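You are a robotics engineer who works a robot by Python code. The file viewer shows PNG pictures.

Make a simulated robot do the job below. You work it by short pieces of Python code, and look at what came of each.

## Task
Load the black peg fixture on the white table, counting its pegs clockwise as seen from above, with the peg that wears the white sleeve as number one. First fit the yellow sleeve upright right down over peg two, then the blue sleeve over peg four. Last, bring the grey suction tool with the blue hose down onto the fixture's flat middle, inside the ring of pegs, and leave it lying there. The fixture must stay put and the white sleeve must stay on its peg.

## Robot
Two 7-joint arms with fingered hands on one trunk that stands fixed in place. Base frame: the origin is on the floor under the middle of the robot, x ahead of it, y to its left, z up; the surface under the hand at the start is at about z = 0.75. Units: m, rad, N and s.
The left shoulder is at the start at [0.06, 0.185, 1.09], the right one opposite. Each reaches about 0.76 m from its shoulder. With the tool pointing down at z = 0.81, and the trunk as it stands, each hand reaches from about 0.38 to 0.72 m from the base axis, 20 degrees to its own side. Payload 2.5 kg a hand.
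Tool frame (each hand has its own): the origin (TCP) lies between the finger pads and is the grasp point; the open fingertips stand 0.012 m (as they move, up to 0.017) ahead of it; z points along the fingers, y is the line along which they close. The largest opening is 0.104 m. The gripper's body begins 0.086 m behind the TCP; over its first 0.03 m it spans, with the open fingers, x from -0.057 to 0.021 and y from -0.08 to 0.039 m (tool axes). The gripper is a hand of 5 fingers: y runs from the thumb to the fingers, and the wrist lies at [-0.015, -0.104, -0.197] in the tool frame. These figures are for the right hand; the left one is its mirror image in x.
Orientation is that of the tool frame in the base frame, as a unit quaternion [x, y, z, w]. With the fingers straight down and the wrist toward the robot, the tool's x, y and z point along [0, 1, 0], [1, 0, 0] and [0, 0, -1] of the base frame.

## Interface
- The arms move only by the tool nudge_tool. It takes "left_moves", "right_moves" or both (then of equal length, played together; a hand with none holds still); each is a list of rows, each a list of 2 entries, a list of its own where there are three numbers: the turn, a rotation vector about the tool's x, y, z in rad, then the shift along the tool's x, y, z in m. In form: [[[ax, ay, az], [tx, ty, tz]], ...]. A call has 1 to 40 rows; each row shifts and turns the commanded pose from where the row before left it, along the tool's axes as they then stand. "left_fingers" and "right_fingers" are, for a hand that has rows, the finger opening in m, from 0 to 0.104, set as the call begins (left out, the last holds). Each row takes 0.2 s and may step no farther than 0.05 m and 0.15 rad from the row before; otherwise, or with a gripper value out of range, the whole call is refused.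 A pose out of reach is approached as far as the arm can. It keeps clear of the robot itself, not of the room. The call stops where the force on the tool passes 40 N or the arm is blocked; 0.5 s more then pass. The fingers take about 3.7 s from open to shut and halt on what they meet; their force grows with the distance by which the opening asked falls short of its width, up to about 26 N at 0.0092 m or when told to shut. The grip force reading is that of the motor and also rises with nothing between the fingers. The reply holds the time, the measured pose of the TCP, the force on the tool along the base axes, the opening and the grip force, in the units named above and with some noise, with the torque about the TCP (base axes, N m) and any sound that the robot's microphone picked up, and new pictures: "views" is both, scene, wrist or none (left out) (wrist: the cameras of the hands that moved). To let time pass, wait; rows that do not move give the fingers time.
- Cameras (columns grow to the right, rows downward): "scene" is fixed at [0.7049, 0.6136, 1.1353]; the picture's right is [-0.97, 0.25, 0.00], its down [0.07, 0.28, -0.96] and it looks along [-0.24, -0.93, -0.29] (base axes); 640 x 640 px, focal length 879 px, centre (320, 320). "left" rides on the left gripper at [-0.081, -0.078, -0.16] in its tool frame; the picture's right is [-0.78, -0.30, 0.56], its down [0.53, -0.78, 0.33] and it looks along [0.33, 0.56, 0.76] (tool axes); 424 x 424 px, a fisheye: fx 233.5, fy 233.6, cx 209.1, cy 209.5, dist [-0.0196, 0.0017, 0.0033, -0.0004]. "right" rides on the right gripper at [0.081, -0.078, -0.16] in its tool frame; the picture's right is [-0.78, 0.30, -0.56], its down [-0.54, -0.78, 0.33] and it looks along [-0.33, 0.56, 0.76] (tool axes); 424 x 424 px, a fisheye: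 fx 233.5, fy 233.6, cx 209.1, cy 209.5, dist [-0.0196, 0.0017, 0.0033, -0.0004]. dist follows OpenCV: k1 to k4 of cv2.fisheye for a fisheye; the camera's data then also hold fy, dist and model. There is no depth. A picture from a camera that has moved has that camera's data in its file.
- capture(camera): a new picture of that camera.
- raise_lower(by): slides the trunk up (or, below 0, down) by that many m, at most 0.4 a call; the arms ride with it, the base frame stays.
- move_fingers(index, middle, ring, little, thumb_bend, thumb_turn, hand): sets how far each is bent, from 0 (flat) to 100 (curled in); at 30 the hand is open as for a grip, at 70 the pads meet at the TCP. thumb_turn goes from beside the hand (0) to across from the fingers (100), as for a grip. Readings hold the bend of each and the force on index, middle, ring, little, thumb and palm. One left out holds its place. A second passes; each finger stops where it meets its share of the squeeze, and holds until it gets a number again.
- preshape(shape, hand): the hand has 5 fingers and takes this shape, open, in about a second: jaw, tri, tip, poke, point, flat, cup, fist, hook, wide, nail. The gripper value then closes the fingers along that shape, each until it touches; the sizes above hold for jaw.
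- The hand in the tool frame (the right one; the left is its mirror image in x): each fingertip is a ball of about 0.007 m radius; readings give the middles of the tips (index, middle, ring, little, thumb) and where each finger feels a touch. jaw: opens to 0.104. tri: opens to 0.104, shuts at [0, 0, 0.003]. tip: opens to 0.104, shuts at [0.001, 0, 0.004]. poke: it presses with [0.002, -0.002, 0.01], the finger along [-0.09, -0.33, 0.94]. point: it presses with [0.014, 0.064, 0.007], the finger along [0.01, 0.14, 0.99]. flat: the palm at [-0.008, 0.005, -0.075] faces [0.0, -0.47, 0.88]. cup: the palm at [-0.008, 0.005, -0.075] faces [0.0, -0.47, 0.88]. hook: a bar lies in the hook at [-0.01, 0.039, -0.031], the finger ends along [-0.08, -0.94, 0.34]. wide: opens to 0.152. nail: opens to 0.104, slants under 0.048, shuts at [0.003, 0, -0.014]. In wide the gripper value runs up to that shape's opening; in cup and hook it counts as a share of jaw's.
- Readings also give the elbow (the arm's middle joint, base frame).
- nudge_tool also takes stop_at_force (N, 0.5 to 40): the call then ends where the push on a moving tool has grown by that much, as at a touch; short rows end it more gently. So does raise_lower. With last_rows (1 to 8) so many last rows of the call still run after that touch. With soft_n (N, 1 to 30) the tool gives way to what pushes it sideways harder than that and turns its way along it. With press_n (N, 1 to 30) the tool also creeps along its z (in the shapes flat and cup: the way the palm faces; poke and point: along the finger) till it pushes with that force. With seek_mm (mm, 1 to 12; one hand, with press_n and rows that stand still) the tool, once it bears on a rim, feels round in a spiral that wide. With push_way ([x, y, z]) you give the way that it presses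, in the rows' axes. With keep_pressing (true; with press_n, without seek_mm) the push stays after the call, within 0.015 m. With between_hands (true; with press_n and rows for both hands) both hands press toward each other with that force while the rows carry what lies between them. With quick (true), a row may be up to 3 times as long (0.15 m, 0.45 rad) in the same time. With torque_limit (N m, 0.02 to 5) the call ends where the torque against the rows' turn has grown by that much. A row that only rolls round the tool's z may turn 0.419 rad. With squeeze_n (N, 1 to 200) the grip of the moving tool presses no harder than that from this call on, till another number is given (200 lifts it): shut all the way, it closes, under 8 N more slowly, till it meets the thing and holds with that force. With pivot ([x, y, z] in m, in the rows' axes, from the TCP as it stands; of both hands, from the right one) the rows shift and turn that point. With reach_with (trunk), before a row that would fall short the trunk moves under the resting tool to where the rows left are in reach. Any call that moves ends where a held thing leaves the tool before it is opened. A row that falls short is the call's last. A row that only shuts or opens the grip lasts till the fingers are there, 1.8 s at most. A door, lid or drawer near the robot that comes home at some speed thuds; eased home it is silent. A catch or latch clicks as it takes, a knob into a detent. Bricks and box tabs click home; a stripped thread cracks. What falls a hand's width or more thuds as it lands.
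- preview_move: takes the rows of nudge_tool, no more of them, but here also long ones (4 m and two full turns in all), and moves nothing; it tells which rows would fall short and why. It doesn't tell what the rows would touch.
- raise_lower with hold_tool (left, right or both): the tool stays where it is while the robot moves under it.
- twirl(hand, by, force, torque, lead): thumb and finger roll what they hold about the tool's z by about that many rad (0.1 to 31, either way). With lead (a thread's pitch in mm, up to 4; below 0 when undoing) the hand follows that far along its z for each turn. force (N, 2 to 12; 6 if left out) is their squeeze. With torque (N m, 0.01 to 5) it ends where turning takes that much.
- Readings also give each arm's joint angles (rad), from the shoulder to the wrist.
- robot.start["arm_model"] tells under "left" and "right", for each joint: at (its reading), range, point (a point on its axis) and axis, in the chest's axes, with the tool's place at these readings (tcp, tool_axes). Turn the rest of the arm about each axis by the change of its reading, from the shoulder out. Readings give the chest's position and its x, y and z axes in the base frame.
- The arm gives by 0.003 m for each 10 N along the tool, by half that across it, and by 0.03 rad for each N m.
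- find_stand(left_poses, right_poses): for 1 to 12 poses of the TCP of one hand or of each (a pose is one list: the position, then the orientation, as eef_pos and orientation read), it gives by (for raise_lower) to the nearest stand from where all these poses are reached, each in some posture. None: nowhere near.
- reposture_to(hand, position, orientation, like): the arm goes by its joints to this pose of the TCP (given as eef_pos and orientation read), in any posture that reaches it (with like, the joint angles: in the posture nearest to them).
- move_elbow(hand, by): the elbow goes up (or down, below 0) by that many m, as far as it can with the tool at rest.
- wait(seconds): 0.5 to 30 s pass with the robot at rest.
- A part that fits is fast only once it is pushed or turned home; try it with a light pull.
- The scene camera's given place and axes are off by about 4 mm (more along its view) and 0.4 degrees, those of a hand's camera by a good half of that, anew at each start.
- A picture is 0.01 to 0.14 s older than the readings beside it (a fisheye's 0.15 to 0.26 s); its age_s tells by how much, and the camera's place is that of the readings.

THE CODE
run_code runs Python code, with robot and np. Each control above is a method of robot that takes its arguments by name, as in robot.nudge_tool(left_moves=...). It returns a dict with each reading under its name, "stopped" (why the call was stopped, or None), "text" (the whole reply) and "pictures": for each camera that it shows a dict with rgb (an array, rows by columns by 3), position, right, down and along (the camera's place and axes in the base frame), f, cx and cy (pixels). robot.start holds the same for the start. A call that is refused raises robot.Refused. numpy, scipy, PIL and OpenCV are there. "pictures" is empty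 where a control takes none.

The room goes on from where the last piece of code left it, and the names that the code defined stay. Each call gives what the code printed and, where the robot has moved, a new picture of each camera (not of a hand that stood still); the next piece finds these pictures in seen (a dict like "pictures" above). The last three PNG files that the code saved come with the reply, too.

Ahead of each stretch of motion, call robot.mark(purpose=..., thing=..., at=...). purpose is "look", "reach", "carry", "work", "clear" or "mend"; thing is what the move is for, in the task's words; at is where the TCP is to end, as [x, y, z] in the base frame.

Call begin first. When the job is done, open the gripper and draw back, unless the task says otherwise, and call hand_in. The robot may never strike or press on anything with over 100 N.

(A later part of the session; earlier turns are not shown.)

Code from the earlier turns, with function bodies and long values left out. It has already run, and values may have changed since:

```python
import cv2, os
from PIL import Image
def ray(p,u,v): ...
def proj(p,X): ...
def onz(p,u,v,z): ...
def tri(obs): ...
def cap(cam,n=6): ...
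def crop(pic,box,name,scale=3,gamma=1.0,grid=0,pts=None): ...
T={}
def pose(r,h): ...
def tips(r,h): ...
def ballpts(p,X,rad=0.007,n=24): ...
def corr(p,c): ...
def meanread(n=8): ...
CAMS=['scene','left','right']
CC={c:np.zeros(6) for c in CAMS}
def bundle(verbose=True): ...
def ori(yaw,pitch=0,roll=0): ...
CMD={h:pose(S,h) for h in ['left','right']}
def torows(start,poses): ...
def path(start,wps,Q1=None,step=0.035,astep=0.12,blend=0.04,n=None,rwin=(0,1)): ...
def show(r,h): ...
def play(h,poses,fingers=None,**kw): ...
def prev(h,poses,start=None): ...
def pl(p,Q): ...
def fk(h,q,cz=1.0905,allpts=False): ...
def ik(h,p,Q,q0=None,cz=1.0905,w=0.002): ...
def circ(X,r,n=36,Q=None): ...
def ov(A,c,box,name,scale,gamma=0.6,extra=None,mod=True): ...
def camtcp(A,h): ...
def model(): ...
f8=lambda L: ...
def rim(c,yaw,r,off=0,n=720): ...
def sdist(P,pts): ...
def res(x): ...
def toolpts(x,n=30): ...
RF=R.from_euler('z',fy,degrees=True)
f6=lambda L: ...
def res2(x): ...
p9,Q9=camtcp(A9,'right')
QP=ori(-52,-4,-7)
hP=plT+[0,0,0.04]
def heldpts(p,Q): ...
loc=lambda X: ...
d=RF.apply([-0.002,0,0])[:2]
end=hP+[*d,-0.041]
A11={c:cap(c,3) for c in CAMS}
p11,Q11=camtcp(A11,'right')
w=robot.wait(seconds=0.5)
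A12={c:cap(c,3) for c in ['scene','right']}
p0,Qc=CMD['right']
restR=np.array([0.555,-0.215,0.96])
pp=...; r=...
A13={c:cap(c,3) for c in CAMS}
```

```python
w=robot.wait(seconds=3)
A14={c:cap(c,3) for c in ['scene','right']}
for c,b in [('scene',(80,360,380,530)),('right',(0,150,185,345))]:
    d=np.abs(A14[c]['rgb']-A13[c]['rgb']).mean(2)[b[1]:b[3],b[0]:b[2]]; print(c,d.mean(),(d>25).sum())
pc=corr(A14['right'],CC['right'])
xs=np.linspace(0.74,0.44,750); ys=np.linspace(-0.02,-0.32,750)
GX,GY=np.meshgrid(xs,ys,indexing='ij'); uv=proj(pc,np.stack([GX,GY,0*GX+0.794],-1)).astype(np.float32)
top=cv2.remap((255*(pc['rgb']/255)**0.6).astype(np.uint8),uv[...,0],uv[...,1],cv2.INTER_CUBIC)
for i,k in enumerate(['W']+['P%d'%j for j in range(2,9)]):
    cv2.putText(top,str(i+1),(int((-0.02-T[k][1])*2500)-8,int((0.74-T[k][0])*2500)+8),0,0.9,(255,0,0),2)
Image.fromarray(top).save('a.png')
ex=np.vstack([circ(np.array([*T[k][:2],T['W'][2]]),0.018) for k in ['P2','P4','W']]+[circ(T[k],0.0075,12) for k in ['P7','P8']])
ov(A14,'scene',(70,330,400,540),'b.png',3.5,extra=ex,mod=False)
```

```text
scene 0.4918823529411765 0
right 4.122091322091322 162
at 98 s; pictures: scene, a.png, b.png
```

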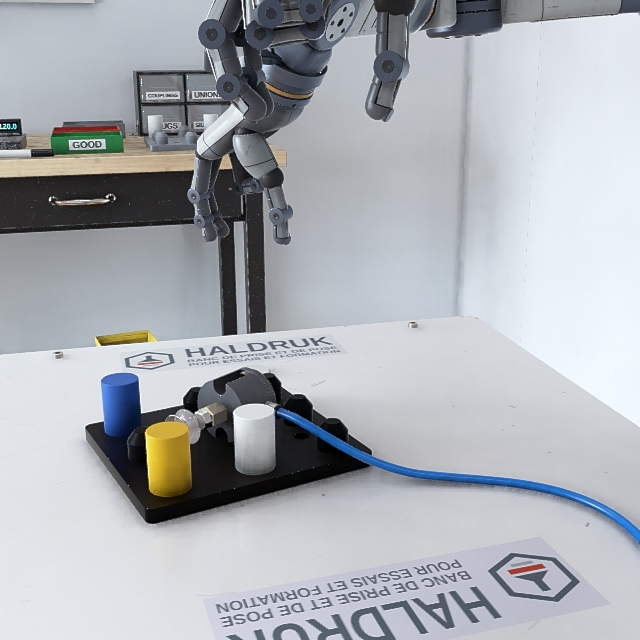

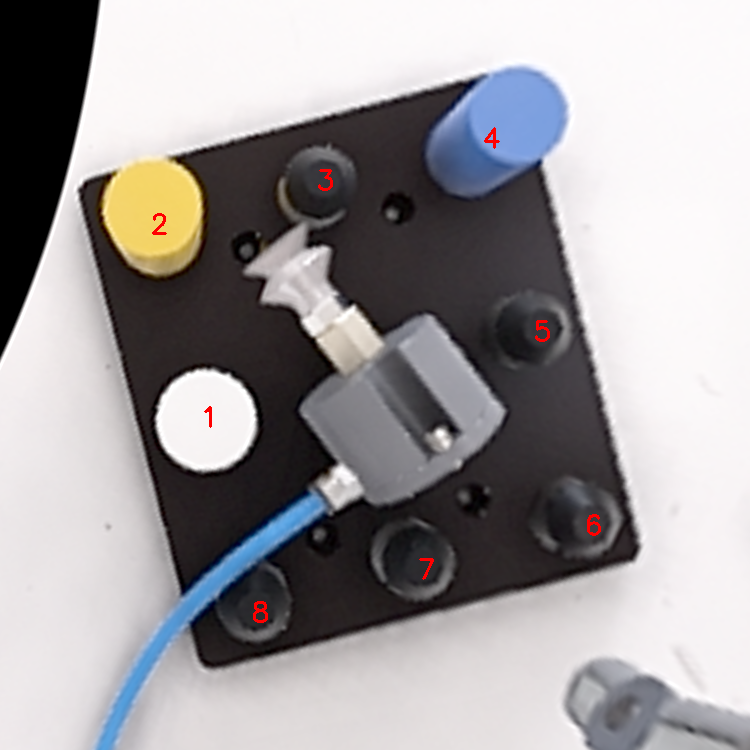

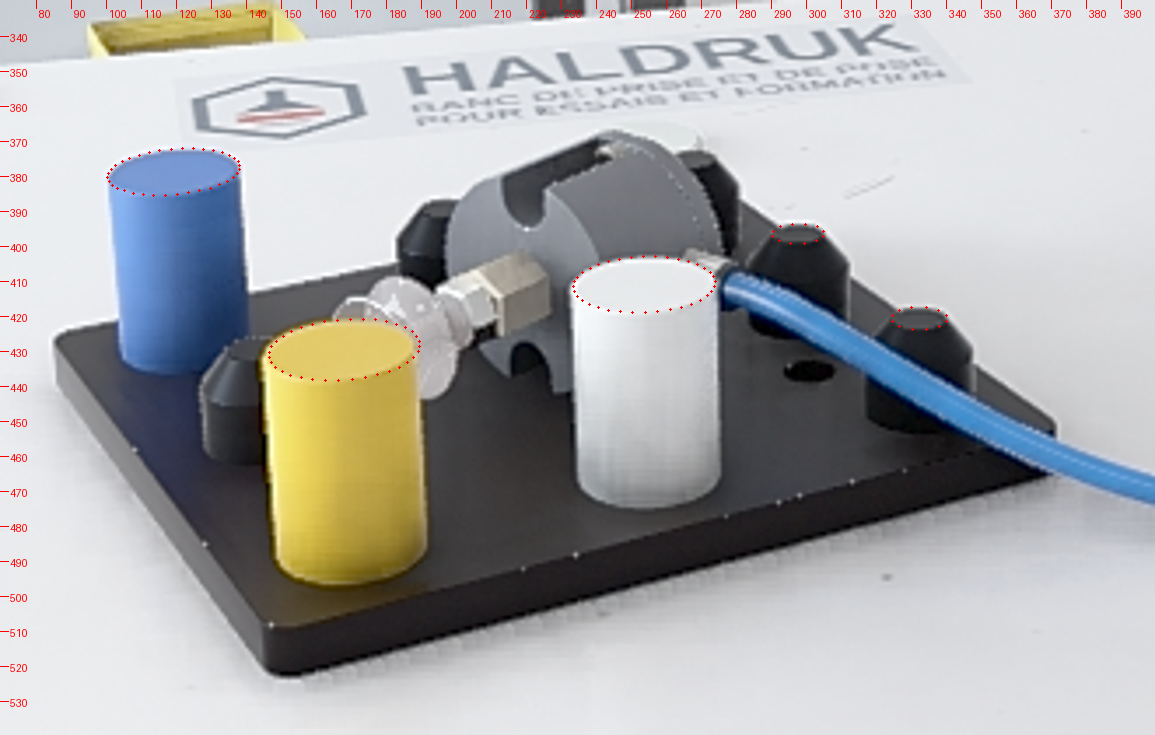

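Request:
hand_in()

```text
Handed in.
```

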